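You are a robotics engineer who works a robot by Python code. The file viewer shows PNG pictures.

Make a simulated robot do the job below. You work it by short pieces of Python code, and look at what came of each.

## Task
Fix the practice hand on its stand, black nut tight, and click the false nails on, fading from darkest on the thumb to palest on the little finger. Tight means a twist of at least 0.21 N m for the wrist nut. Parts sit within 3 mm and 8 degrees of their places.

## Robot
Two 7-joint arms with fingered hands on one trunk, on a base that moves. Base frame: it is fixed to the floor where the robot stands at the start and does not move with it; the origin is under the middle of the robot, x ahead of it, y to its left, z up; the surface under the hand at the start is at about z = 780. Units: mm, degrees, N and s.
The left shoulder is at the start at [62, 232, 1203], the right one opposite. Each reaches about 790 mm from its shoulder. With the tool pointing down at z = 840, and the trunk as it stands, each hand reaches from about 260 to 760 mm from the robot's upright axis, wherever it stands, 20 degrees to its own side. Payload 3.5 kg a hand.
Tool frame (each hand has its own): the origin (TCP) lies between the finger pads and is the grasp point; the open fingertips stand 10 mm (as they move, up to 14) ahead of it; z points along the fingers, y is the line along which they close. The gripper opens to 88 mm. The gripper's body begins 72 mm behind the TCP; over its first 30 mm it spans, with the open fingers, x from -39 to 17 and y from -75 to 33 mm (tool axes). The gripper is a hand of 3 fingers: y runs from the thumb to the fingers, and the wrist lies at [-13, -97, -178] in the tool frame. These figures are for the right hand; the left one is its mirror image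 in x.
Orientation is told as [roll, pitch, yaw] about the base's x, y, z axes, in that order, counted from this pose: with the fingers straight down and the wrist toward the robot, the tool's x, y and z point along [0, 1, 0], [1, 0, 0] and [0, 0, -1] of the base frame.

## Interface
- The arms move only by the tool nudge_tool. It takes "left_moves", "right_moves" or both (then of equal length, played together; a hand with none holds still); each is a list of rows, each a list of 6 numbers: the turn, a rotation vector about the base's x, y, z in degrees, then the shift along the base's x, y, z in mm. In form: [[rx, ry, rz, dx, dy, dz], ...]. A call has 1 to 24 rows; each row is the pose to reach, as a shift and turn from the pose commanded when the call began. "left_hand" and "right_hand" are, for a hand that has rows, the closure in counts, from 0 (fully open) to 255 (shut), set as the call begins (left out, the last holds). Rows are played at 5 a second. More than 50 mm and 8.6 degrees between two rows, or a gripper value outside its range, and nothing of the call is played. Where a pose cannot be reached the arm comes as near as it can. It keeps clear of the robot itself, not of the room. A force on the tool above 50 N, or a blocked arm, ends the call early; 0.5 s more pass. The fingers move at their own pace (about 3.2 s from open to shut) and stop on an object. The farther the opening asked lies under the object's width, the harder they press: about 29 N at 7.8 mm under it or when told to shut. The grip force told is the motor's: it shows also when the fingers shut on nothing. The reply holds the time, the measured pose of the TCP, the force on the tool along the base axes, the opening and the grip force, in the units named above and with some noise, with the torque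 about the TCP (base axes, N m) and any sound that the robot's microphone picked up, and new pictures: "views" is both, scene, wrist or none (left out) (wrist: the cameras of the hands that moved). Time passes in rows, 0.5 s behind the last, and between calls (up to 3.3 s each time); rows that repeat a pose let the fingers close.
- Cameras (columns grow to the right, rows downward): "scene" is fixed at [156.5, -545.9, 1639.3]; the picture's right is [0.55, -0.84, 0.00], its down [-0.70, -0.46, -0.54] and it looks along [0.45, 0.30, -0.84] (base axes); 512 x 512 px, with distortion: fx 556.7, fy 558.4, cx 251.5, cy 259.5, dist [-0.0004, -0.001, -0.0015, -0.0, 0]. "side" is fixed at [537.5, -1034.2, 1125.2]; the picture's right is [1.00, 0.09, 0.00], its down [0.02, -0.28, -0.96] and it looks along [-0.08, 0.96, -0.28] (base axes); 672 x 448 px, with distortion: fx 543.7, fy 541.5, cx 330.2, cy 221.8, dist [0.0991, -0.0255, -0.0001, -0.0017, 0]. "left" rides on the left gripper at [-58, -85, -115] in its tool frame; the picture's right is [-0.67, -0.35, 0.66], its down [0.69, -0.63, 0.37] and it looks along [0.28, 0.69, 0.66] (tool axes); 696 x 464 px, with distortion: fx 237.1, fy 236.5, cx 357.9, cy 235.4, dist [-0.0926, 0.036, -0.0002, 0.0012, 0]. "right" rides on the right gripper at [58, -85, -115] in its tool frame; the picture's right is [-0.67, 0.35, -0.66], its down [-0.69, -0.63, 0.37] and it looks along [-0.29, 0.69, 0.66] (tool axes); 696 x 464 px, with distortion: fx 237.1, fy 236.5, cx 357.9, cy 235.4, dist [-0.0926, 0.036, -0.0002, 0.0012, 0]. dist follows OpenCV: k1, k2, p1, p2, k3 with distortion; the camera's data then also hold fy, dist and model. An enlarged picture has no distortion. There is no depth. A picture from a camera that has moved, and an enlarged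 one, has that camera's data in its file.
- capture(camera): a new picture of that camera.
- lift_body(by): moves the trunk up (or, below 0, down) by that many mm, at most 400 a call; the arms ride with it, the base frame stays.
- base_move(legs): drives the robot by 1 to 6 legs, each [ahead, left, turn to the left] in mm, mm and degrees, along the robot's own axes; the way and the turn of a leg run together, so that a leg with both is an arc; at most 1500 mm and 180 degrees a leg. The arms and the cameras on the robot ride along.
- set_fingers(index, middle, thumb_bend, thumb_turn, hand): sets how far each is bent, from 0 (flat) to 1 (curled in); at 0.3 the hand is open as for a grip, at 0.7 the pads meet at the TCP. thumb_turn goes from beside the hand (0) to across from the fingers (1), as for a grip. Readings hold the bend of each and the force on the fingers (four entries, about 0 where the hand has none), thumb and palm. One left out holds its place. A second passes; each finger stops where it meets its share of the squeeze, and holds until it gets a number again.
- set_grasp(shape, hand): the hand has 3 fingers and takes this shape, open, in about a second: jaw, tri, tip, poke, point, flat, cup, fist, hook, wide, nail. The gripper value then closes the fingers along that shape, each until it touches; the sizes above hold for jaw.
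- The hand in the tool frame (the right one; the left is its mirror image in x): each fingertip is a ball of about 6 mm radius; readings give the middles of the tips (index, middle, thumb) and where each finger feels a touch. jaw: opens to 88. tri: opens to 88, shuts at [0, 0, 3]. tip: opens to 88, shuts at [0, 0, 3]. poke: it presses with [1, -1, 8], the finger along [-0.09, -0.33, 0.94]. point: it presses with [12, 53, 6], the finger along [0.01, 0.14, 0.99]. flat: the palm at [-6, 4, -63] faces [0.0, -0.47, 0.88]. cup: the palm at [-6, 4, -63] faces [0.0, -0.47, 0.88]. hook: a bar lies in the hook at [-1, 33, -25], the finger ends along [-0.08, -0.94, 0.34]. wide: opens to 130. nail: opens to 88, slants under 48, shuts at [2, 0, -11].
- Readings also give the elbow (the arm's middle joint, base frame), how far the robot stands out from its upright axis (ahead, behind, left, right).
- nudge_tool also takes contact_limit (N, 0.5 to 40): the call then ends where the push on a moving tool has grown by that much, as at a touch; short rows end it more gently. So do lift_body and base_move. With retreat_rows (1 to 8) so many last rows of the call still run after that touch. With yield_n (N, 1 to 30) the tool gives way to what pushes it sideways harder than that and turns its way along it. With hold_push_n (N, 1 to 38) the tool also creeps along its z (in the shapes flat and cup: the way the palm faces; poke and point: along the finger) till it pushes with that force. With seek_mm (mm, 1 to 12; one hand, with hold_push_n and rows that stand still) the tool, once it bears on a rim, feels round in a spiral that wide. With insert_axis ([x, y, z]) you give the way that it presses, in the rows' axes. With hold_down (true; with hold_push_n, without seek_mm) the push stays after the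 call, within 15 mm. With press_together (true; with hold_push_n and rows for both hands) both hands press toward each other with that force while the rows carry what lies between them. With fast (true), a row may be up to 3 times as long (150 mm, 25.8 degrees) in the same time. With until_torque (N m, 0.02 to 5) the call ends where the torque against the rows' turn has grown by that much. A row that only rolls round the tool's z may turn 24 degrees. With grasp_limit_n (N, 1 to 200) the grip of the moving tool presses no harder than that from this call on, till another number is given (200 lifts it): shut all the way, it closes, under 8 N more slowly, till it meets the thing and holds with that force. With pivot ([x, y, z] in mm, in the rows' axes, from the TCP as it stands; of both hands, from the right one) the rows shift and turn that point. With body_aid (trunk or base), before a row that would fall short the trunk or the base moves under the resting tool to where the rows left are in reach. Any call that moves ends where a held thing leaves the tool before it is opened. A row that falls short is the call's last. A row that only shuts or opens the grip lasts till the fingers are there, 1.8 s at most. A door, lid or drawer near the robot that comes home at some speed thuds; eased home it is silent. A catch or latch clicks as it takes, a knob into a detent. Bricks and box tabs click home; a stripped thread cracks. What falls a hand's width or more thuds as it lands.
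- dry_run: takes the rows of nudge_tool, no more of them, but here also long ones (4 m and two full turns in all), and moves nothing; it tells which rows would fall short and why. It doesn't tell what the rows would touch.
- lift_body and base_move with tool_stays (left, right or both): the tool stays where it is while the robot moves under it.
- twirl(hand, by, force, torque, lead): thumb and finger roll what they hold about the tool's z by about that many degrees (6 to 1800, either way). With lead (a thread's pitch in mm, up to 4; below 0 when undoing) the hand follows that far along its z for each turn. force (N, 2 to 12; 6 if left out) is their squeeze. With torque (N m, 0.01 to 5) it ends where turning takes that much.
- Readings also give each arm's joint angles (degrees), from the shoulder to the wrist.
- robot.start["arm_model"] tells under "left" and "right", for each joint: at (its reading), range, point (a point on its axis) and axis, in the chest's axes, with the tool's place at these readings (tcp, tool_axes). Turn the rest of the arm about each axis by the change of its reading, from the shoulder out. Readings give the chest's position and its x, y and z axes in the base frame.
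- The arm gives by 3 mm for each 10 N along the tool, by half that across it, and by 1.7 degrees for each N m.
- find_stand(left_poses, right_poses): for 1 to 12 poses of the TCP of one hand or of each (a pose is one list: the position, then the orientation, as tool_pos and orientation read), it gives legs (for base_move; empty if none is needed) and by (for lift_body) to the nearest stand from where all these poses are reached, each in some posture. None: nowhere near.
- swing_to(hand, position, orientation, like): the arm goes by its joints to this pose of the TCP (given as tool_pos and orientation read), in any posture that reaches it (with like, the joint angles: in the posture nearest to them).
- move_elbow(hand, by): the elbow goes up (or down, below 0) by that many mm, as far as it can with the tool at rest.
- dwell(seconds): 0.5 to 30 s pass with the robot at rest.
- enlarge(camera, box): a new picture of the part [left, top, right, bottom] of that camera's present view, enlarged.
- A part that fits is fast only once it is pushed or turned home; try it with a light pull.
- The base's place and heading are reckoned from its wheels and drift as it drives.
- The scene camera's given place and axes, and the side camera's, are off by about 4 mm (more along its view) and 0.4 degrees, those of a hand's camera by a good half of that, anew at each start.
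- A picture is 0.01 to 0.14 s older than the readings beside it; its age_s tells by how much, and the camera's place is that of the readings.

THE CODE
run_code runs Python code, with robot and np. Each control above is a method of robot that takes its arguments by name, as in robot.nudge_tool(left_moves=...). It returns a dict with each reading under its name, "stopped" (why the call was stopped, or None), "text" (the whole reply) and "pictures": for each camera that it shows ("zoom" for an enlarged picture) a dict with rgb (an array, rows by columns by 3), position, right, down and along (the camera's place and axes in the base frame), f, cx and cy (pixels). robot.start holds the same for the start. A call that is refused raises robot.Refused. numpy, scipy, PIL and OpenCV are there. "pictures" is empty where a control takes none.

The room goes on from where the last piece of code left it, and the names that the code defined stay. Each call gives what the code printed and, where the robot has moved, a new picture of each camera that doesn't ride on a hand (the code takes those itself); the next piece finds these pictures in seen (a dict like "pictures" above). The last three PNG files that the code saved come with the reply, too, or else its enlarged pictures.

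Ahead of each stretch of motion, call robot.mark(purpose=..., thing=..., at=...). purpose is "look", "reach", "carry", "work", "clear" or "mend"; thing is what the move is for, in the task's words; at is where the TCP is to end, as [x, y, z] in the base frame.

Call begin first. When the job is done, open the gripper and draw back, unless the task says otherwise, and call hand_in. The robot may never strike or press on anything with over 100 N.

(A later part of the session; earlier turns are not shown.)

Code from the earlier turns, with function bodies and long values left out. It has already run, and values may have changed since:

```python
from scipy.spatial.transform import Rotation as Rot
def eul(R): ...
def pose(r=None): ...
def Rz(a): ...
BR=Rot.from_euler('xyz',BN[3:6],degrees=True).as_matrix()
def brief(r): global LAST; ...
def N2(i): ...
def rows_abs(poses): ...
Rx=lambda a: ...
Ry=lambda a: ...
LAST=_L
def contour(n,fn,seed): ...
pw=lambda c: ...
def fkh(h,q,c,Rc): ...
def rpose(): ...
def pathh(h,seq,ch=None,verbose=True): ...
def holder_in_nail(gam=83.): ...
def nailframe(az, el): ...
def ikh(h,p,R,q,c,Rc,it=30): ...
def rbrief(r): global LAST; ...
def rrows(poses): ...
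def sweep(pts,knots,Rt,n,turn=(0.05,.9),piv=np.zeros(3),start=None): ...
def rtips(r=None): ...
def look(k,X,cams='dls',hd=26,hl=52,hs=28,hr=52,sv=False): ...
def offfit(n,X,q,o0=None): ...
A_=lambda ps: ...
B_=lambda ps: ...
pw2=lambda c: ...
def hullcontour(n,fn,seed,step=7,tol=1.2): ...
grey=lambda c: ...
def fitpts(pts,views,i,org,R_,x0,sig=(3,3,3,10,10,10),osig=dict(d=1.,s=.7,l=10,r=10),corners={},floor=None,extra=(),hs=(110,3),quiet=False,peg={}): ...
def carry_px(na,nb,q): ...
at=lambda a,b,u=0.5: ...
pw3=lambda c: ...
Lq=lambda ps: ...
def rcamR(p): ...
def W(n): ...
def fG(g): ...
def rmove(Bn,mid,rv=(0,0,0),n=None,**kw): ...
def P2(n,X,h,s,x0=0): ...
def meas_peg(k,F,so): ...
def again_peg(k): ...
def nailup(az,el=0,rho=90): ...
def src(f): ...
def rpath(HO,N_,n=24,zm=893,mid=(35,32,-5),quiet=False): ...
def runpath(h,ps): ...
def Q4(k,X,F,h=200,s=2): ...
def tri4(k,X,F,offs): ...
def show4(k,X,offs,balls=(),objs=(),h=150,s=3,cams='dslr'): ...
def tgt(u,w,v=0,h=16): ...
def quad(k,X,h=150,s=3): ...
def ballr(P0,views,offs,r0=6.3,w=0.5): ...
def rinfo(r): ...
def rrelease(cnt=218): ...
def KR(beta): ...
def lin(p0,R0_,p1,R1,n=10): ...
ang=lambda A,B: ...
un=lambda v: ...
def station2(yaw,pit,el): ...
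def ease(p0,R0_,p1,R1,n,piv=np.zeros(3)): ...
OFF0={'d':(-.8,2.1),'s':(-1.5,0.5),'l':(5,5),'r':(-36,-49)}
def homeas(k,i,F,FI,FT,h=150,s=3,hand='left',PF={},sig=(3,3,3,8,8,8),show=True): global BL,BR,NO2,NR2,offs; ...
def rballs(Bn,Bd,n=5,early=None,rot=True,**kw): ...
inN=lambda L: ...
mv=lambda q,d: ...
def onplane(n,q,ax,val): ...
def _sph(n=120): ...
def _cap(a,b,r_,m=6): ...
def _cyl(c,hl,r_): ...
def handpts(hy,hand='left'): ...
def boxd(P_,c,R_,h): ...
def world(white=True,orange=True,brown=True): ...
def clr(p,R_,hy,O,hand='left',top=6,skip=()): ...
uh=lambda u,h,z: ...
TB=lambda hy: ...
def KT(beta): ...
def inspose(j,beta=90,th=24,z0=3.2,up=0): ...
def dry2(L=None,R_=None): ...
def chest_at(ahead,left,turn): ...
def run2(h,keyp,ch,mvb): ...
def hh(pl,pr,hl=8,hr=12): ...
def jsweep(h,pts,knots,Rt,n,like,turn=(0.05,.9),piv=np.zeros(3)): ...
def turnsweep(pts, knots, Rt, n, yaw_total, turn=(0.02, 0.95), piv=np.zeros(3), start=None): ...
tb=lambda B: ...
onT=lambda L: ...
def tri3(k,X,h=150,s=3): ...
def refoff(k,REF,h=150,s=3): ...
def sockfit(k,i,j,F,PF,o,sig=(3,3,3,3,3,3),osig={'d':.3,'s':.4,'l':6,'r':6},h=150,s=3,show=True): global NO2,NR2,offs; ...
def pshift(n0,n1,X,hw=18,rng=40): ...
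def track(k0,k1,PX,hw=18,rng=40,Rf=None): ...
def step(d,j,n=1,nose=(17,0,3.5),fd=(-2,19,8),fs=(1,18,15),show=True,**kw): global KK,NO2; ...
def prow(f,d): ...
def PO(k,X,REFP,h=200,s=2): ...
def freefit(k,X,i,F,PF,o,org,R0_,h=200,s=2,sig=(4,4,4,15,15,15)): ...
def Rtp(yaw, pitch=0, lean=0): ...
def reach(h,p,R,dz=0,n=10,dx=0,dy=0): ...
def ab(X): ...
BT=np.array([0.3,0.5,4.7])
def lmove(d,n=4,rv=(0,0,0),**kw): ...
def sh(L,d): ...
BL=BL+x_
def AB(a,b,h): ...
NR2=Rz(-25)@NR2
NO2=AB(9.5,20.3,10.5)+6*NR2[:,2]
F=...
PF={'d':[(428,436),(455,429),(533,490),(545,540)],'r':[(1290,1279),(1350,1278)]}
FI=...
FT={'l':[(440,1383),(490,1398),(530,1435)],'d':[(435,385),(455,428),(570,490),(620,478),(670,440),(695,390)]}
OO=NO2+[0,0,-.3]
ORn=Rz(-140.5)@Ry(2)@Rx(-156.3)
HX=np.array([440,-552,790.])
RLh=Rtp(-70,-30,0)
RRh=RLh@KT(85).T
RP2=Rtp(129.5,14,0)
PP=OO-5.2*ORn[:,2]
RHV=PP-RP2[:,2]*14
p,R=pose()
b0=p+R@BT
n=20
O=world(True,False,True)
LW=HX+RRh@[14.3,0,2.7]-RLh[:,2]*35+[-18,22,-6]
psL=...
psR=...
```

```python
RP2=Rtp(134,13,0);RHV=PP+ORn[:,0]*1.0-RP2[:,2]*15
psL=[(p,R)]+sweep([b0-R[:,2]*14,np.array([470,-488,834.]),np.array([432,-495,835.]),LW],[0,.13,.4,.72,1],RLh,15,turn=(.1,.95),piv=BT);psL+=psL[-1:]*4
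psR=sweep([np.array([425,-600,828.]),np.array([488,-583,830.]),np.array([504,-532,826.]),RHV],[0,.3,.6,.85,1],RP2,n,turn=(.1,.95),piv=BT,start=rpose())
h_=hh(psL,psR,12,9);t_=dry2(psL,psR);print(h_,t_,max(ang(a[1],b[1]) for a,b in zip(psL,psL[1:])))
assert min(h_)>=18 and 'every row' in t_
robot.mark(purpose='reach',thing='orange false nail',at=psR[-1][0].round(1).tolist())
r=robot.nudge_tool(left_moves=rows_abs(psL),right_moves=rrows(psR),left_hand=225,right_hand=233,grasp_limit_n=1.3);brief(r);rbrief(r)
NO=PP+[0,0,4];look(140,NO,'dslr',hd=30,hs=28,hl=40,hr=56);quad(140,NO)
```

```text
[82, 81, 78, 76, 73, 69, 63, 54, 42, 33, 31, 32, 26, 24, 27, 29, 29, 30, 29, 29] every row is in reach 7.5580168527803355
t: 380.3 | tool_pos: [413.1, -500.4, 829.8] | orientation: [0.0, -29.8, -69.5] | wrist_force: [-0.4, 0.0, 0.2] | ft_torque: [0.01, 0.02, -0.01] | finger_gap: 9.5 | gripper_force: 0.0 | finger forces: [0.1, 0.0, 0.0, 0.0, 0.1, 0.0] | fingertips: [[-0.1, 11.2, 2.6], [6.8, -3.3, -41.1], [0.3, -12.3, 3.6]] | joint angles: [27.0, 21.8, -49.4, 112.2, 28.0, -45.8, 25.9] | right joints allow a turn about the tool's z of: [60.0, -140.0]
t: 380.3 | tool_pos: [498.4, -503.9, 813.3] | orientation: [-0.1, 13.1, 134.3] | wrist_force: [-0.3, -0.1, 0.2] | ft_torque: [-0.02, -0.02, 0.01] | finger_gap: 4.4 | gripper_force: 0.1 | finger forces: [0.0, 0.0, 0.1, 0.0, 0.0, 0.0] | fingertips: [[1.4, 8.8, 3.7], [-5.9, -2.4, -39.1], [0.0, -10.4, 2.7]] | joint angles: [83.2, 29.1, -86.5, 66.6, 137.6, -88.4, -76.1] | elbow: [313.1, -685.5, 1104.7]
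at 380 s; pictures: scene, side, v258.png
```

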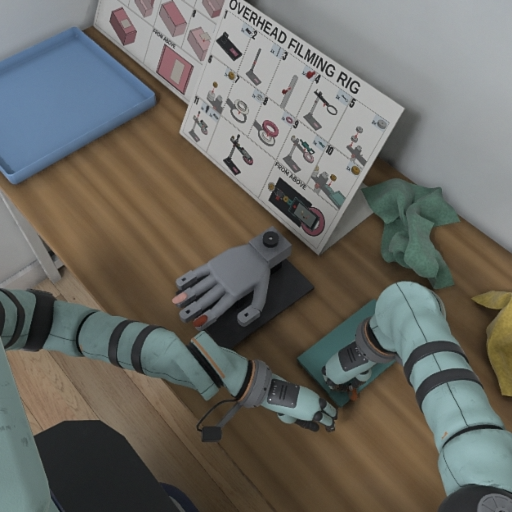

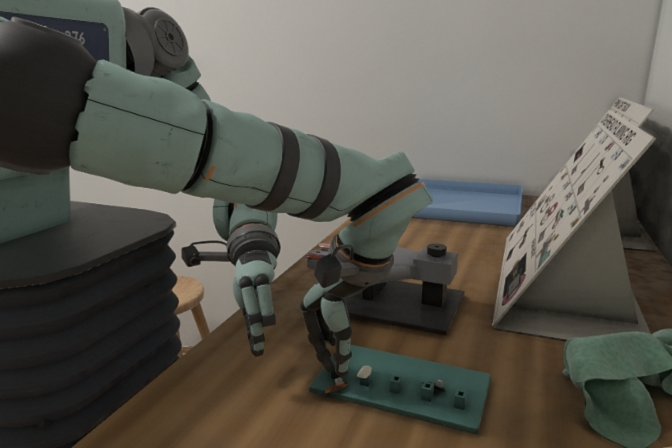

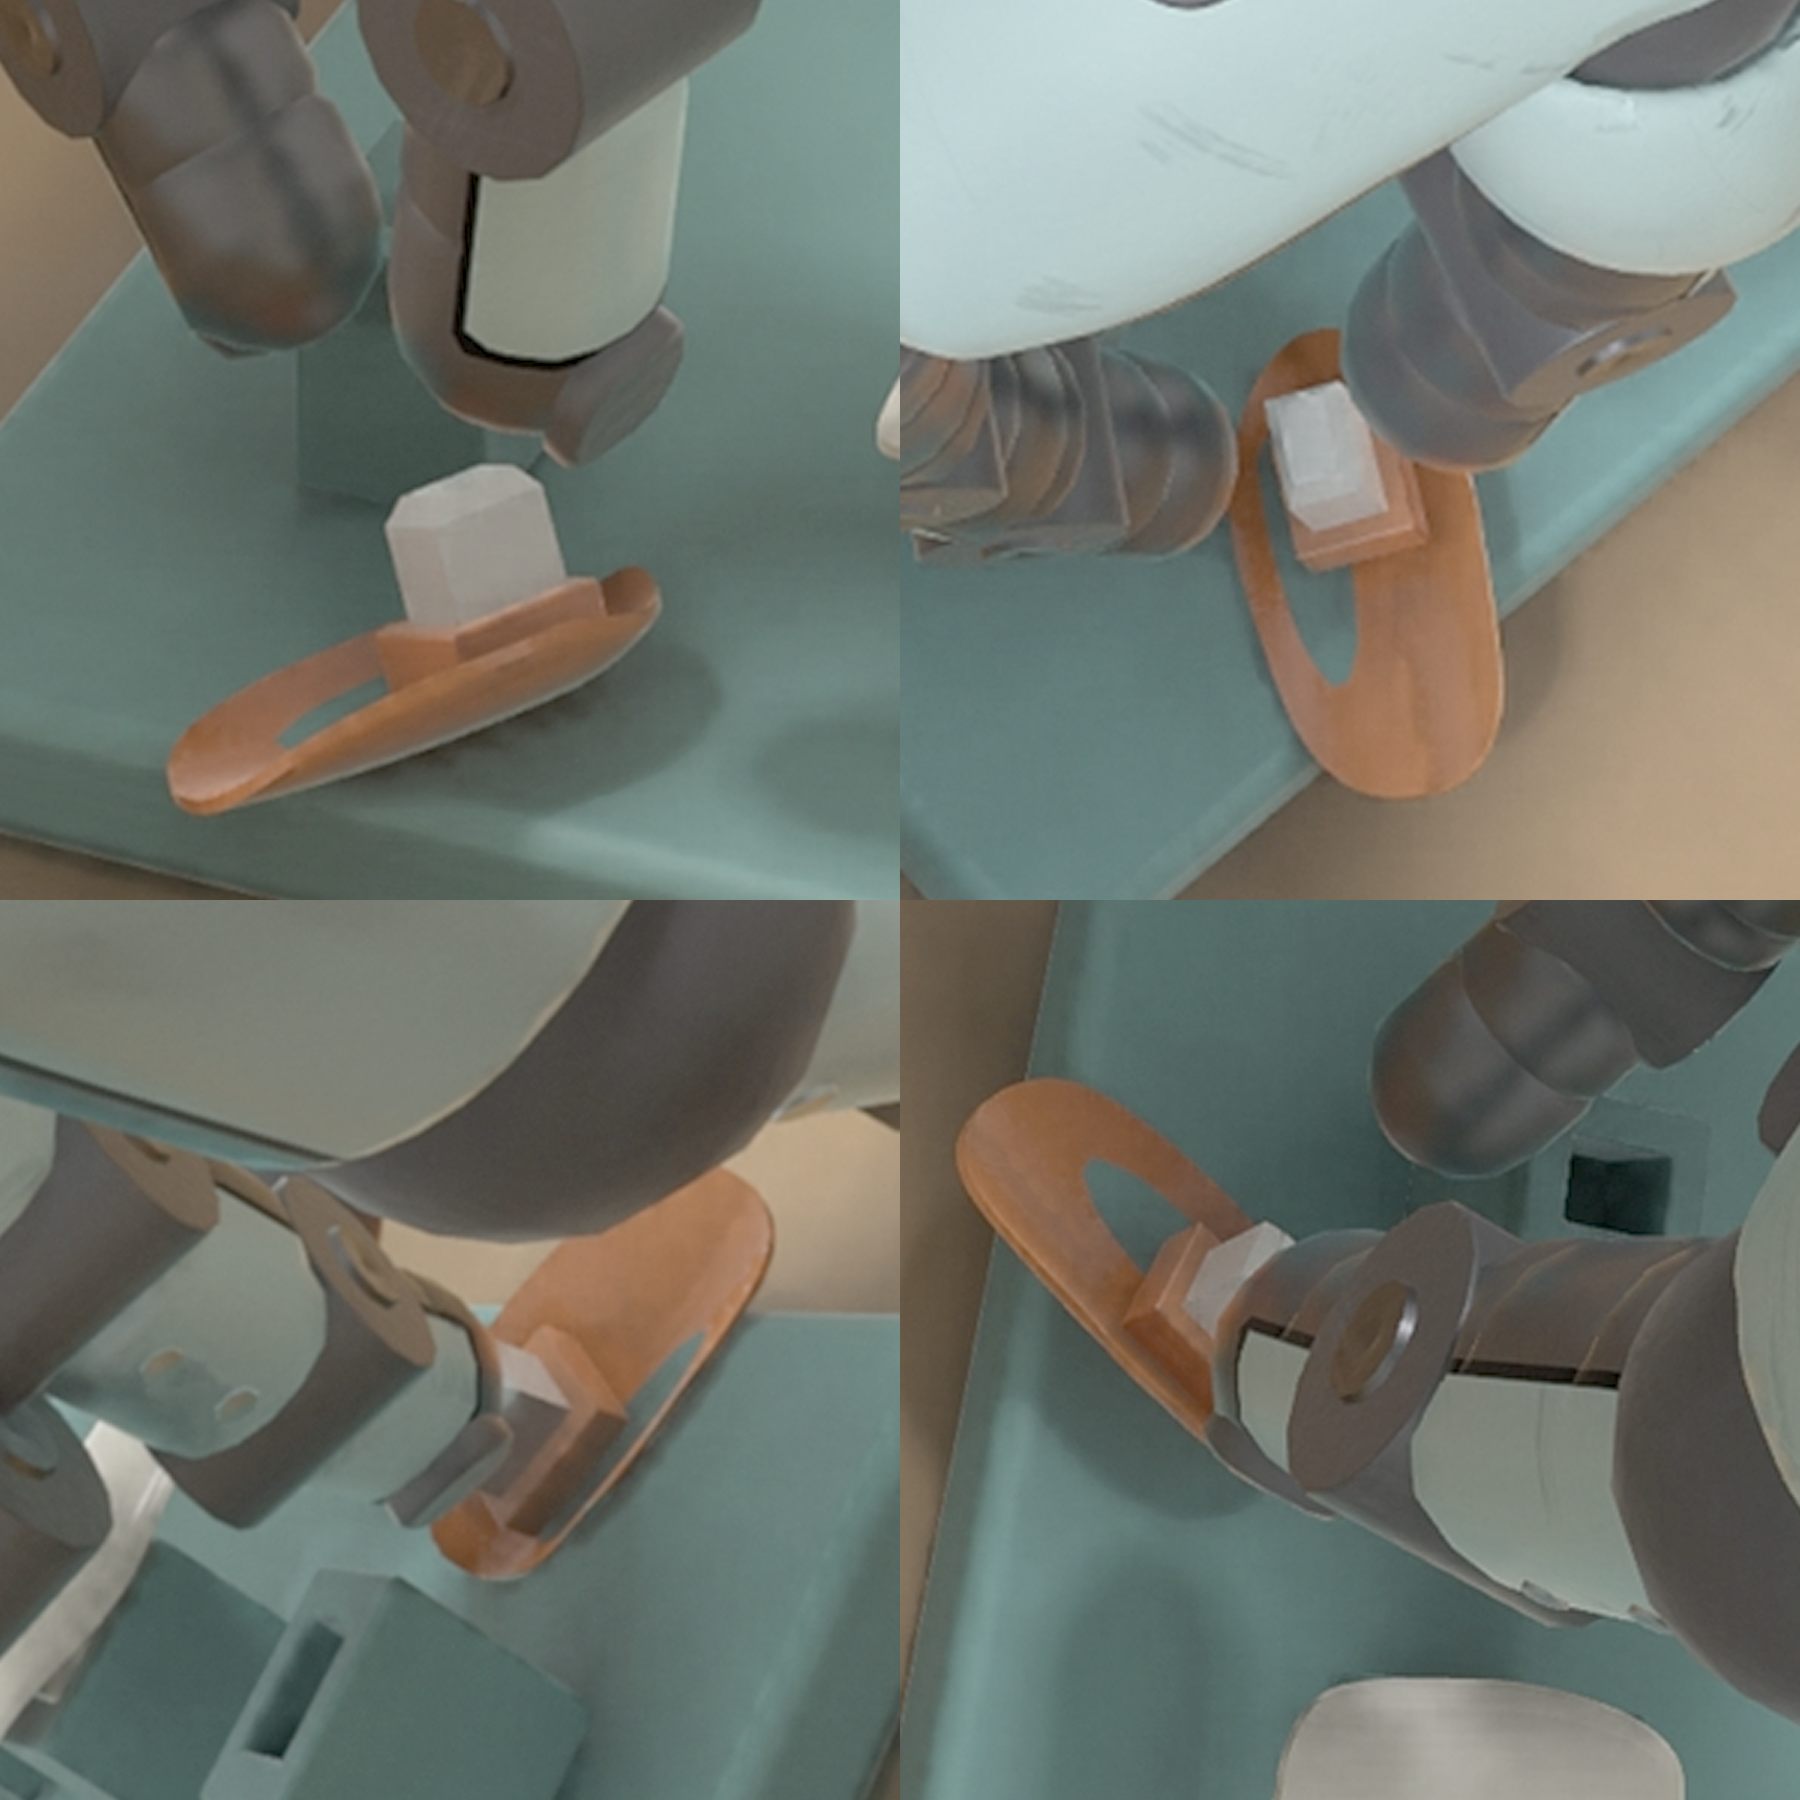

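```python
NO2=OO.copy();NR2=ORn.copy();OFF0.update({'l':(0,0),'r':(0,0),'d':(.9,1.3),'s':(4.2,-.7)})
F={'d':[(166,775),(185,732),(230,693),(300,657),(173,800),(200,815),(260,800),(360,768),(480,722),(580,680),(640,638),(661,605),(652,575),(630,567)],
's':[(1325,328),(1285,345),(1250,395),(1232,520),(1245,600),(1275,685),(1310,752),(1360,793),(1420,797),(1470,775),(1497,725),(1503,660),(1490,560),(1475,485)],
'l':[(735,1172),(765,1200),(775,1245),(760,1295),(720,1360),(660,1440),(600,1515),(545,1568),(500,1580),(455,1565),(432,1535),(500,1310),(540,1255)],
'r':[(955,1152),(970,1115),(1005,1088),(1050,1078),(1105,1095),(1180,1150),(1250,1218),(970,1200),(1020,1270),(1100,1355),(1200,1440)]}
PF={'d':[(385,522),(400,496),(480,464),(518,466),(542,485),(565,575),(410,618)],'s':[(1264,403),(1340,381),(1290,510),(1312,531),(1386,510)],'r':[(1266,1220),(1292,1240),(1220,1247),(1182,1300)]}
FI={'r':[(1371,1075),(1380,1125),(1410,1160),(1465,1178),(1520,1168),(1385,1025)],'d':[(382,240),(372,290),(340,330),(290,349),(375,195)],'s':[(1236,460),(1225,405),(1190,370),(1225,510),(1190,548),(1150,560)],'l':[(500,1385),(490,1345),(465,1310)]}
FT={'r':[(1213,1375),(1228,1315),(1265,1265),(1315,1237)],'d':[(390,300),(400,355),(435,400),(490,428)],'s':[(1342,350),(1355,405),(1395,450),(1455,471),(1510,460)]}
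homeas(140,0,F,FI,FT,PF=PF,hand='right',sig=(2,2,.4,3,3,6));print(NO2,Rot.from_matrix(NR2).as_euler('xyz',degrees=True),ab(NO2),ab(BR));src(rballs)
```

```text
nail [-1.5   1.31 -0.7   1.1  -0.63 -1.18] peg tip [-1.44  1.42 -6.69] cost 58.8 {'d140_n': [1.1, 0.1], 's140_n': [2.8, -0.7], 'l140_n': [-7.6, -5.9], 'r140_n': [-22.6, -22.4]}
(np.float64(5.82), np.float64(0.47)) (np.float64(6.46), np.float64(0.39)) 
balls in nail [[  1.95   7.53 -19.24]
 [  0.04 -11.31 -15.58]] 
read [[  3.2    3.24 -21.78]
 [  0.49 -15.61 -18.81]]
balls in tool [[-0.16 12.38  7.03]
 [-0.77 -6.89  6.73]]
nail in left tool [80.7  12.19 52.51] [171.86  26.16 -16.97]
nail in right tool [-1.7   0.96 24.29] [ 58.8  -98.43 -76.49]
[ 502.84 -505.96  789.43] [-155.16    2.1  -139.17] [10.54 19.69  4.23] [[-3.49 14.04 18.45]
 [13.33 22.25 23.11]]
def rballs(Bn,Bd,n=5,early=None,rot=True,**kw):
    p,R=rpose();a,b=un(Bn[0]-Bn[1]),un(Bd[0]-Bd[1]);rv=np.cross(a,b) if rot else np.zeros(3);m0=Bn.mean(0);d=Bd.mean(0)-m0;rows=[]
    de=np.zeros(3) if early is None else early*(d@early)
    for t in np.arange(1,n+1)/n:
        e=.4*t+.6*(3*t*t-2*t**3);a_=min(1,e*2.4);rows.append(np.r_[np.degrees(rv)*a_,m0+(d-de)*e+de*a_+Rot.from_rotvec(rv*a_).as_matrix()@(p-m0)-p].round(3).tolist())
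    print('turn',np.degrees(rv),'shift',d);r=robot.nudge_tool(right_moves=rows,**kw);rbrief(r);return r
at 380 s; pictures: v259.png
```

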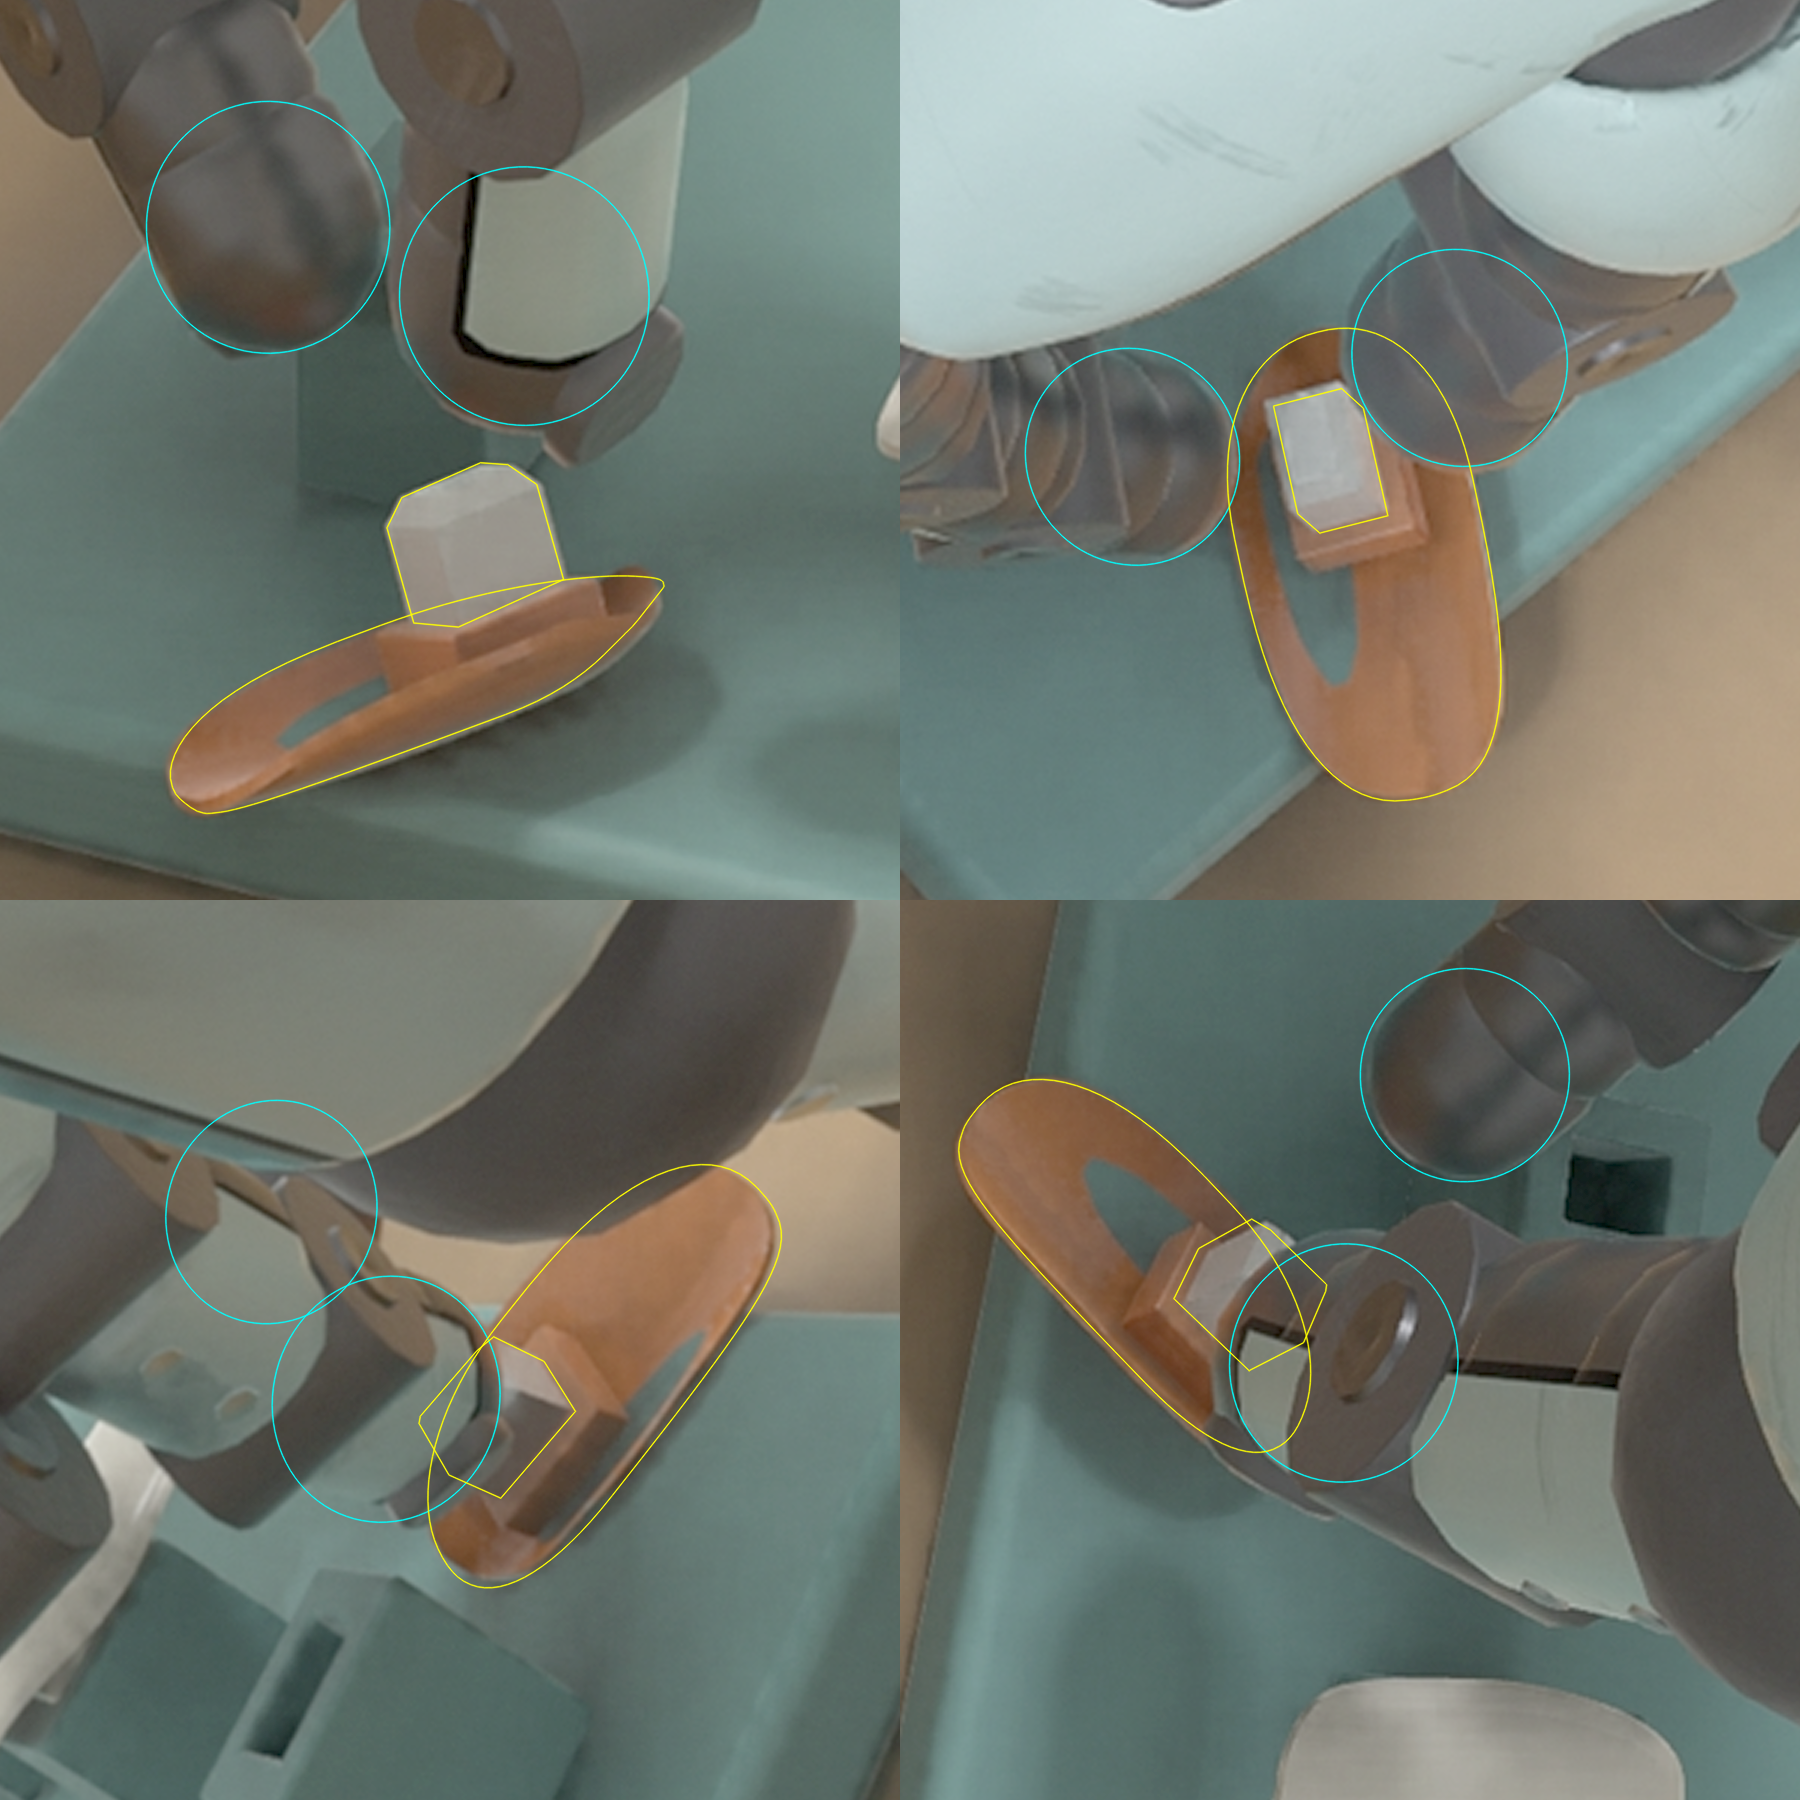

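```python
FN=Rz(-139.2);OO=NO2.copy();ORn=NR2.copy()
def uhz(X):
    q=(np.array(X)-OO)@FN;return np.stack([q[...,0],q[...,1],np.array(X)[...,2]-OO[2]+4.1],-1)
print(uhz(BR))
p,R=rpose();mt=(BR.mean(0)-p)@R;Rn=Rtp(133,5.5,4);M=OO+FN@[1.0,-0.5,10.4-4.1]
O=world(True,False,True);print(clr(M-[0,0,1.4]-Rn@[0,-.35,5.1],Rn,9.2,O,'right',5))
ps=sweep([M+FN@[0,-.5,6],M],[0,.55,1],Rn,5,turn=(0,.7),piv=mt,start=(p,R))
print([clr(a+b@mt-b@[0,-.35,5.1],b,9.2,O,'right',1) for a,b in ps])
robot.mark(purpose='reach',thing='orange false nail',at=ps[-1][0].round(1).tolist())
r=robot.nudge_tool(right_moves=rrows(ps));rbrief(r)
NO=OO+[0,0,4.5];look(141,NO,'dslr',hd=30,hs=28,hl=40,hr=56);quad(141,NO)
```

```text
[[  2.48 -14.91  18.32]
 [  0.73   3.72  22.98]]
[(1.1, 'inail', 'tray'), (1.8, 'ij', 'post0'), (2.1, 'i0', 'tray'), (2.7, 'i0', 'post0'), (2.9, 'tnail', 'tray')]
[[(3.0, 'inail', 'post0')], [(3.6, 'i0', 'post0')], [(3.5, 'i0', 'post0')], [(3.1, 'i0', 'post0')], [(2.5, 'inail', 'tray')]]
t: 381.6 | tool_pos: [502.9, -509.4, 800.9] | orientation: [-4.0, 5.5, 132.7] | wrist_force: [-0.2, -0.1, 0.0] | ft_torque: [-0.05, -0.03, -0.02] | finger_gap: 4.4 | gripper_force: 0.1 | finger forces: [0.0, 0.0, 0.0, 0.0, 0.0, 0.0] | fingertips: [[1.4, 8.8, 3.7], [-5.9, -2.4, -39.1], [0.0, -10.4, 2.7]] | joint angles: [78.9, 28.8, -82.1, 59.9, 143.3, -91.1, -83.8] | elbow: [308.9, -686.1, 1084.6]
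at 382 s; pictures: scene, side, v260.png
```

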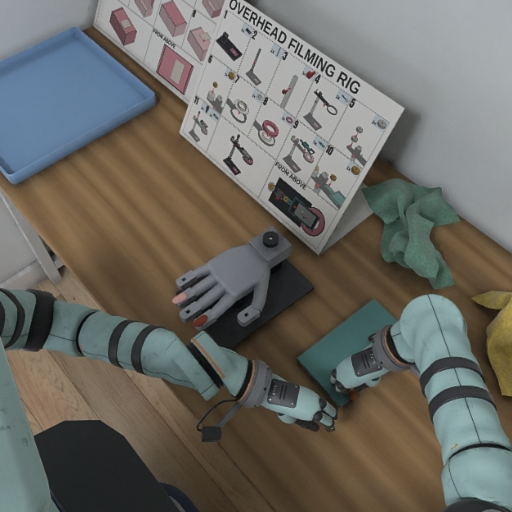

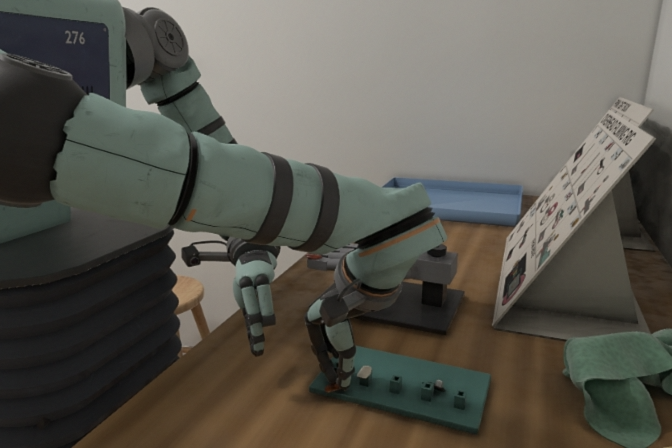

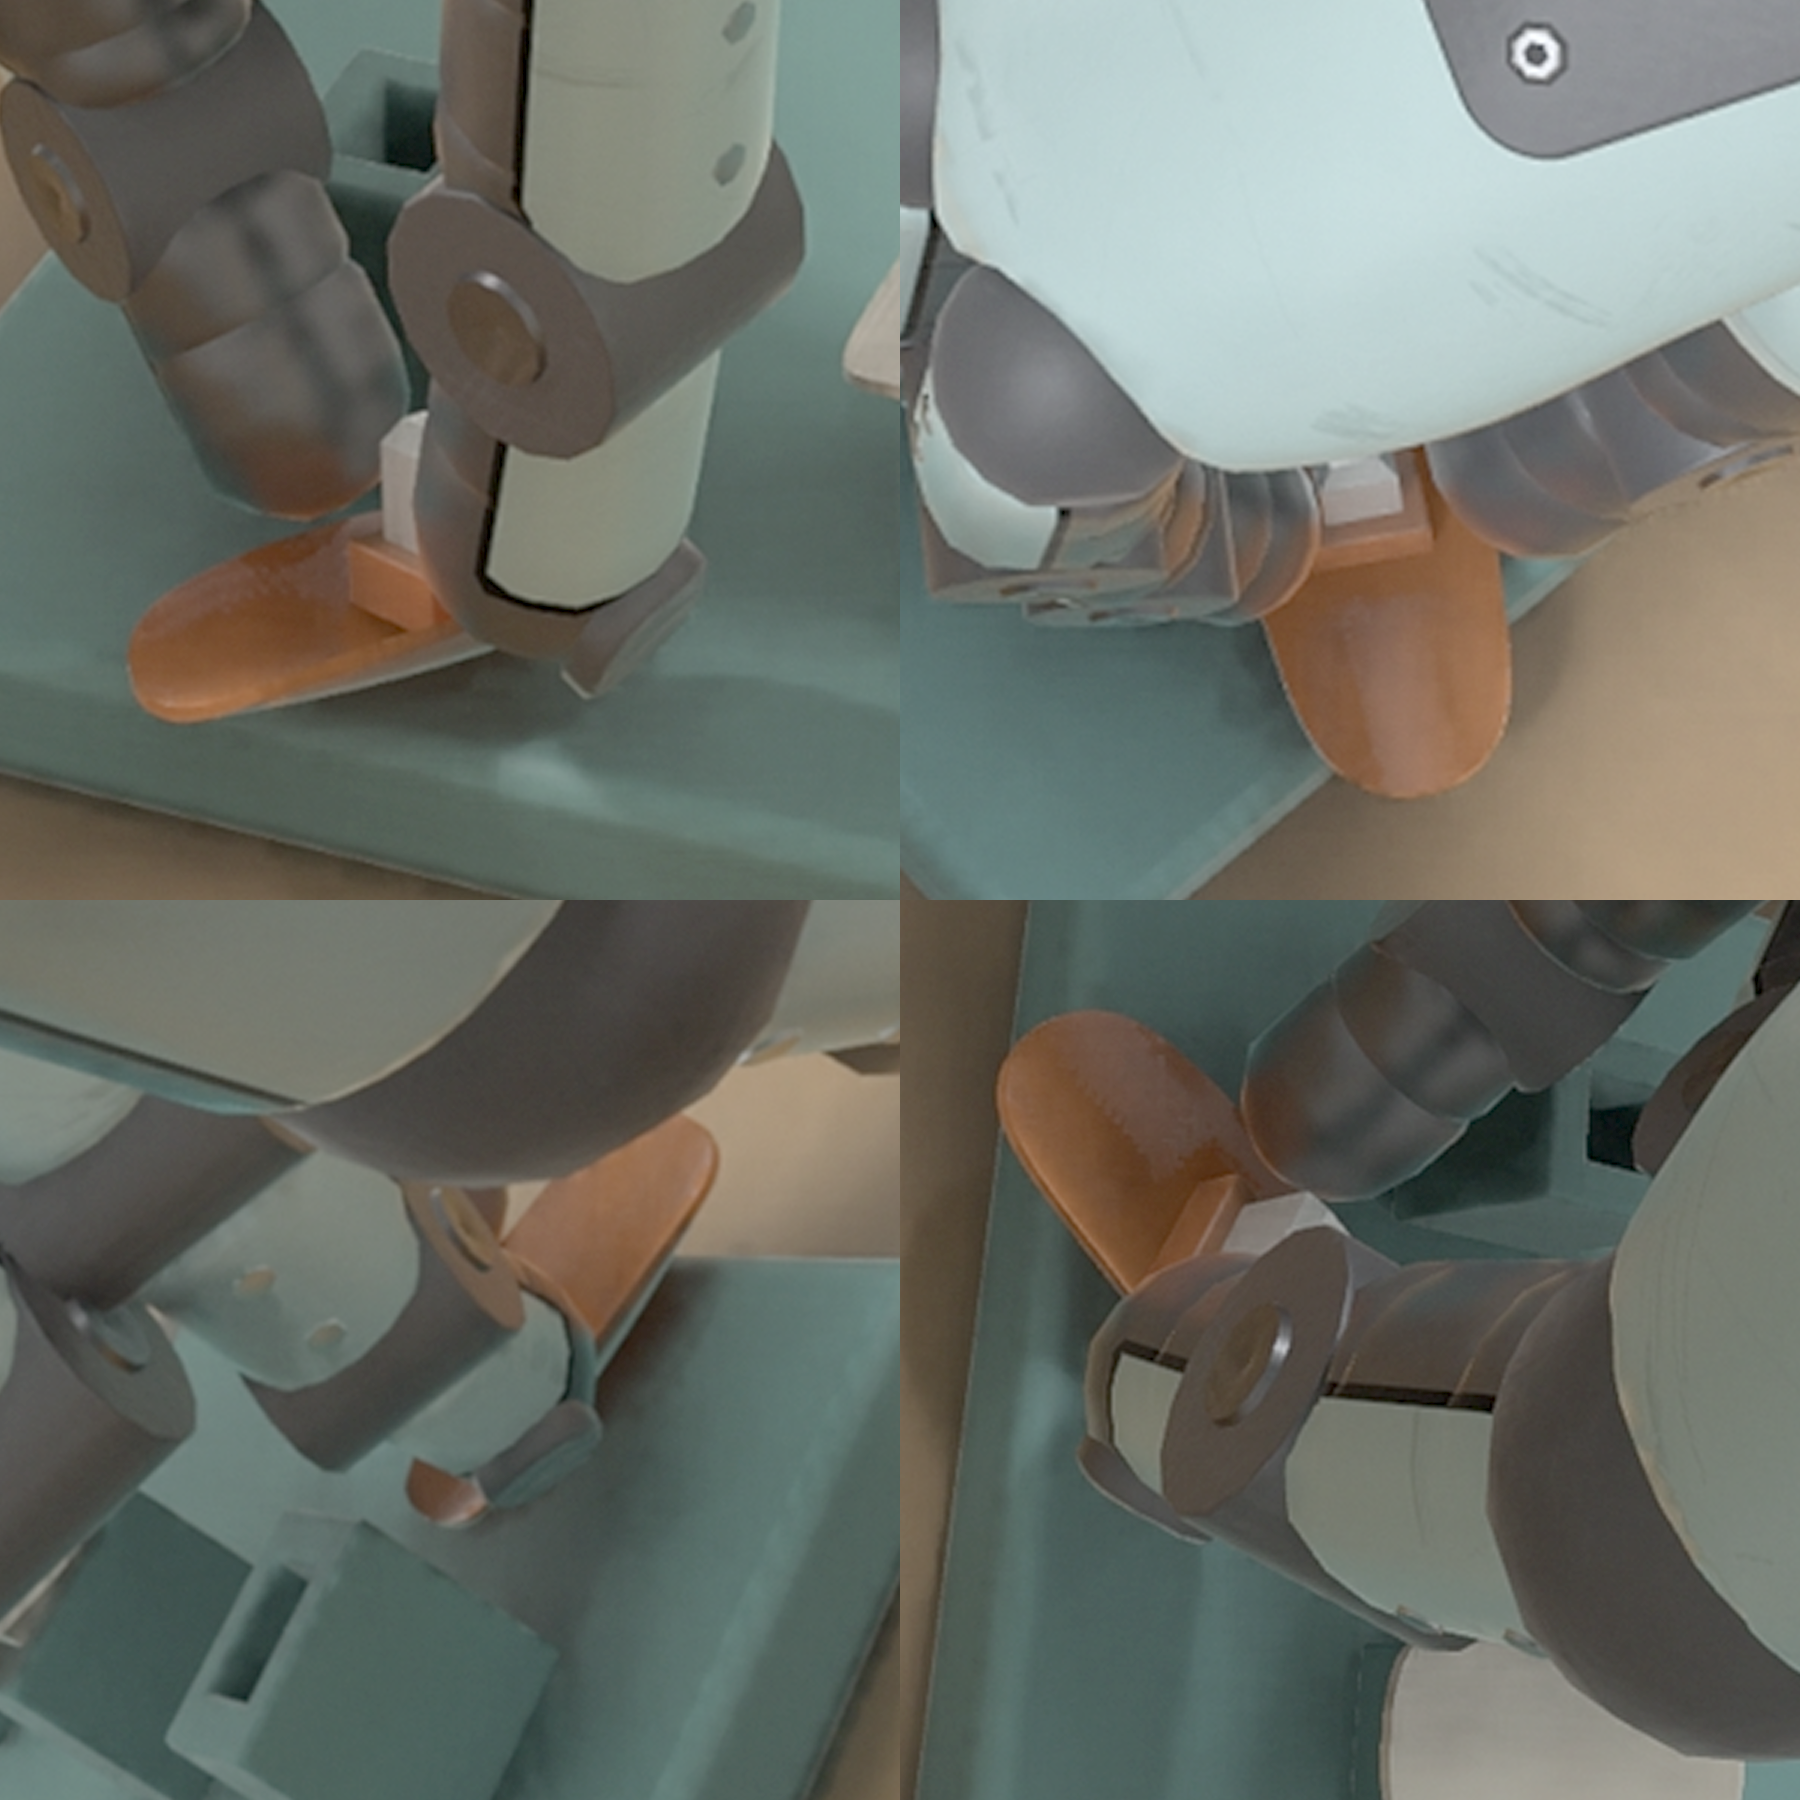

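```python
NR2=FN@Rx(-178);NO2=OO+FN@[0,1.5,.3];OFF0.update({'l':(-7.6,-5.9),'r':(-20,-20),'d':(1.1,.1),'s':(2.8,-.7)})
F={'d':[(128,660),(140,620),(185,585),(250,552),(320,525),(135,700),(165,720),(210,720),(300,700),(400,675),(490,650)],
's':[(1265,630),(1285,685),(1315,750),(1360,790),(1410,798),(1465,782),(1502,740),(1511,680),(1506,590)],
'l':[(690,1115),(715,1145),(718,1175),(700,1220),(660,1295),(605,1370),(450,1527),(418,1515),(406,1490),(515,1232),(545,1190)],
'r':[(997,1090),(1008,1052),(1040,1020),(1090,1010),(1140,1025),(1200,1070),(1235,1108),(1010,1140),(1060,1212),(1120,1288)]}
PF={'d':[(381,442),(398,420),(420,411),(383,535)],'s':[(1323,522),(1403,510),(1398,480)],'r':[(1307,1191),(1335,1217),(1243,1208),(1222,1248)]}
FI={'r':[(1241,1100),(1250,1150),(1280,1183),(1335,1201),(1390,1191),(1255,1048)],'d':[(408,400),(365,498),(315,520),(265,513),(225,490)],'s':[(1320,525),(1312,485),(1308,570),(1278,607),(1240,621)],'l':[(595,1370),(585,1325),(555,1285)]}
FT={'r':[(1086,1395),(1100,1335),(1138,1288),(1188,1260)],'d':[(413,520),(423,575),(455,622),(510,655)],'s':[(1428,460),(1442,500),(1480,538),(1535,557),(1590,546)]}
homeas(141,0,F,FI,FT,PF=PF,hand='right',sig=(2,2,.5,10,3,6));print(NO2,Rot.from_matrix(NR2).as_euler('xyz',degrees=True),uhz(NO2),uhz(BR))
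```

```text
nail [-0.12  0.93  0.03  8.19  1.49  0.95] peg tip [-0.29  1.79 -5.91] cost 20.1 {'d141_n': [1.0, 0.5], 's141_n': [1.9, -1.1], 'l141_n': [-8.1, -3.8], 'r141_n': [-14.4, -32.6]}
(np.float64(5.79), np.float64(0.34)) (np.float64(6.44), np.float64(0.48)) 
balls in nail [[  3.43   8.4   -5.46]
 [  1.89 -10.46  -4.27]] 
read [[  4.02   4.96  -7.51]
 [  1.8  -14.19  -7.11]]
balls in tool [[ 0.89 12.04  6.08]
 [ 0.23 -6.91  5.82]]
nail in left tool [81.01 12.75 52.54] [158.46  26.57  -7.41]
nail in right tool [-1.62  3.07 11.13] [ 60.16 -87.23 -77.71]
[ 503.3  -506.31  789.67] [-169.81   -1.46 -140.21] [-0.12  0.57  4.34] [[ 3.05 -8.73  8.31]
 [ 1.78 10.08 10.44]]
at 382 s; pictures: v261.png
```

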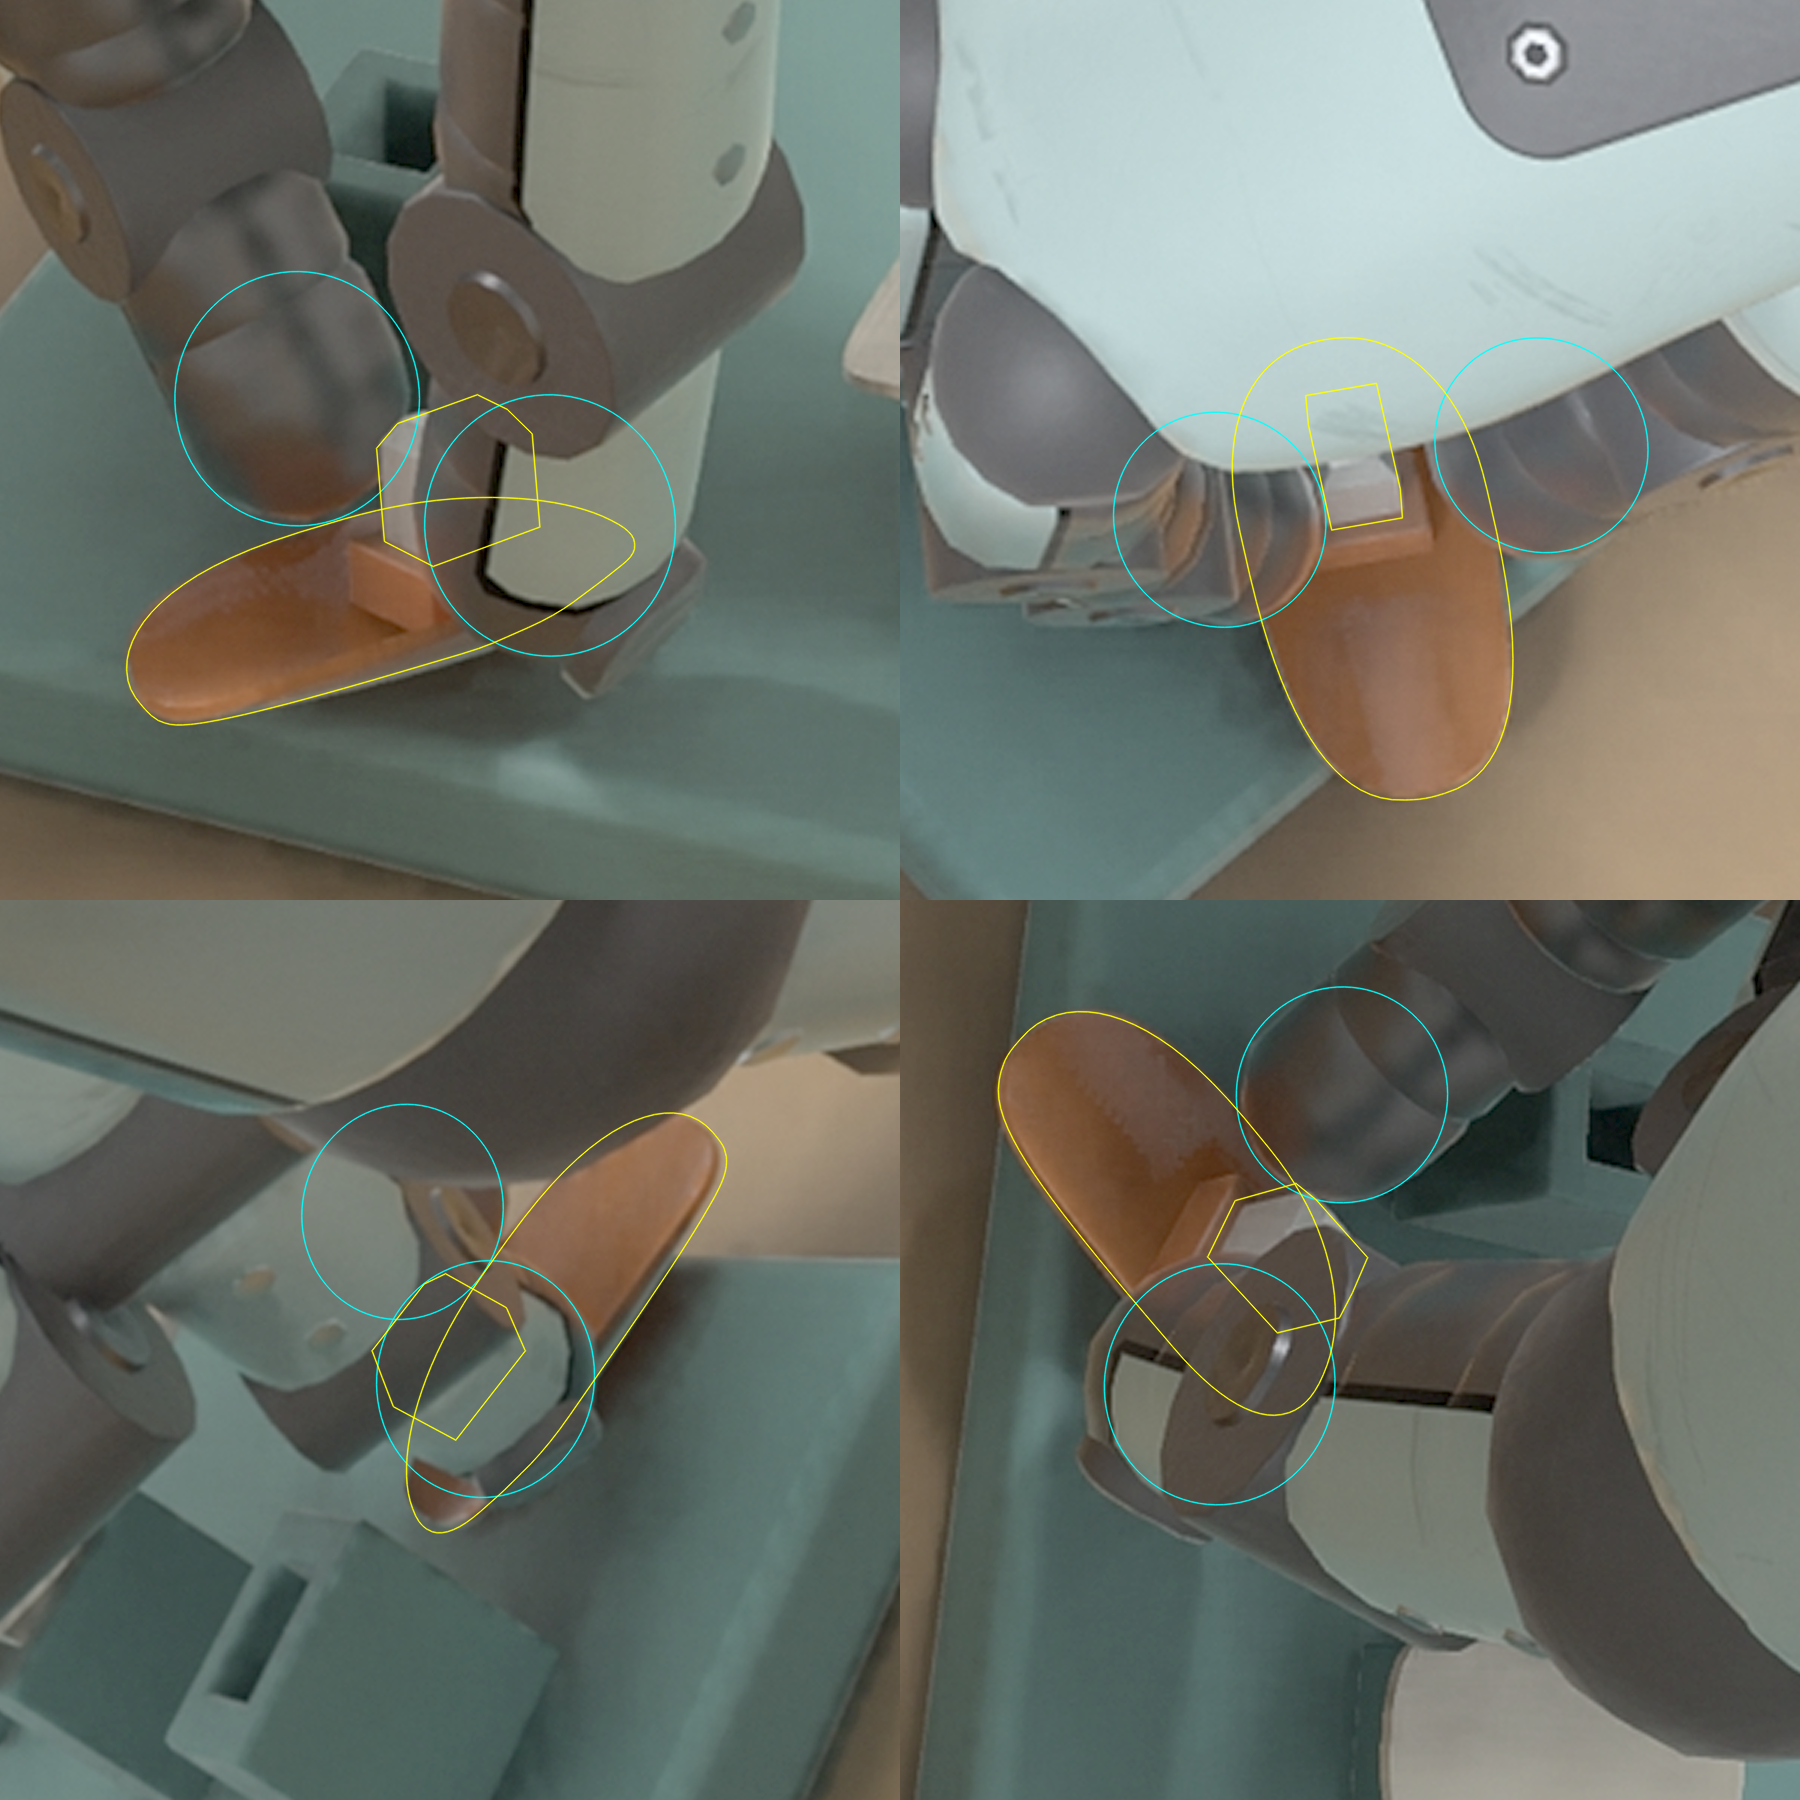

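```python
def rmv(d,n=1,rv=(0,0,0),**kw):
    d=np.array(d,float);t=np.arange(1,n+1)/n;e=0.4*t+0.6*(3*t*t-2*t**3);R=rpose()[1];b=R@BT;rv=np.array(rv,float)
    r=robot.nudge_tool(right_moves=[np.r_[rv*a,d*a+b-Rot.from_rotvec(np.radians(rv*a)).apply(b)].round(3).tolist() for a in e],**kw);rbrief(r);return r
rmv(FN@[-1.7,-0.5,-0.4],1,(0,0,-2))
look(142,NO,'dslr',hd=30,hs=28,hl=40,hr=56);quad(142,NO)
```

```text
t: 382.2 | tool_pos: [504.1, -507.2, 800.7] | orientation: [-3.8, 5.6, 131.0] | wrist_force: [1.0, -0.4, -0.4] | ft_torque: [0.05, 0.0, -0.02] | finger_gap: 4.4 | gripper_force: 0.0 | finger forces: [0.0, 0.0, 0.0, 0.0, 0.0, 0.0] | fingertips: [[1.4, 8.8, 3.7], [-5.9, -2.4, -39.1], [0.0, -10.4, 2.7]] | joint angles: [78.9, 28.6, -82.0, 59.4, 143.2, -90.3, -82.9] | elbow: [310.2, -687.1, 1083.7]
at 382 s; pictures: scene, side, v262.png
```

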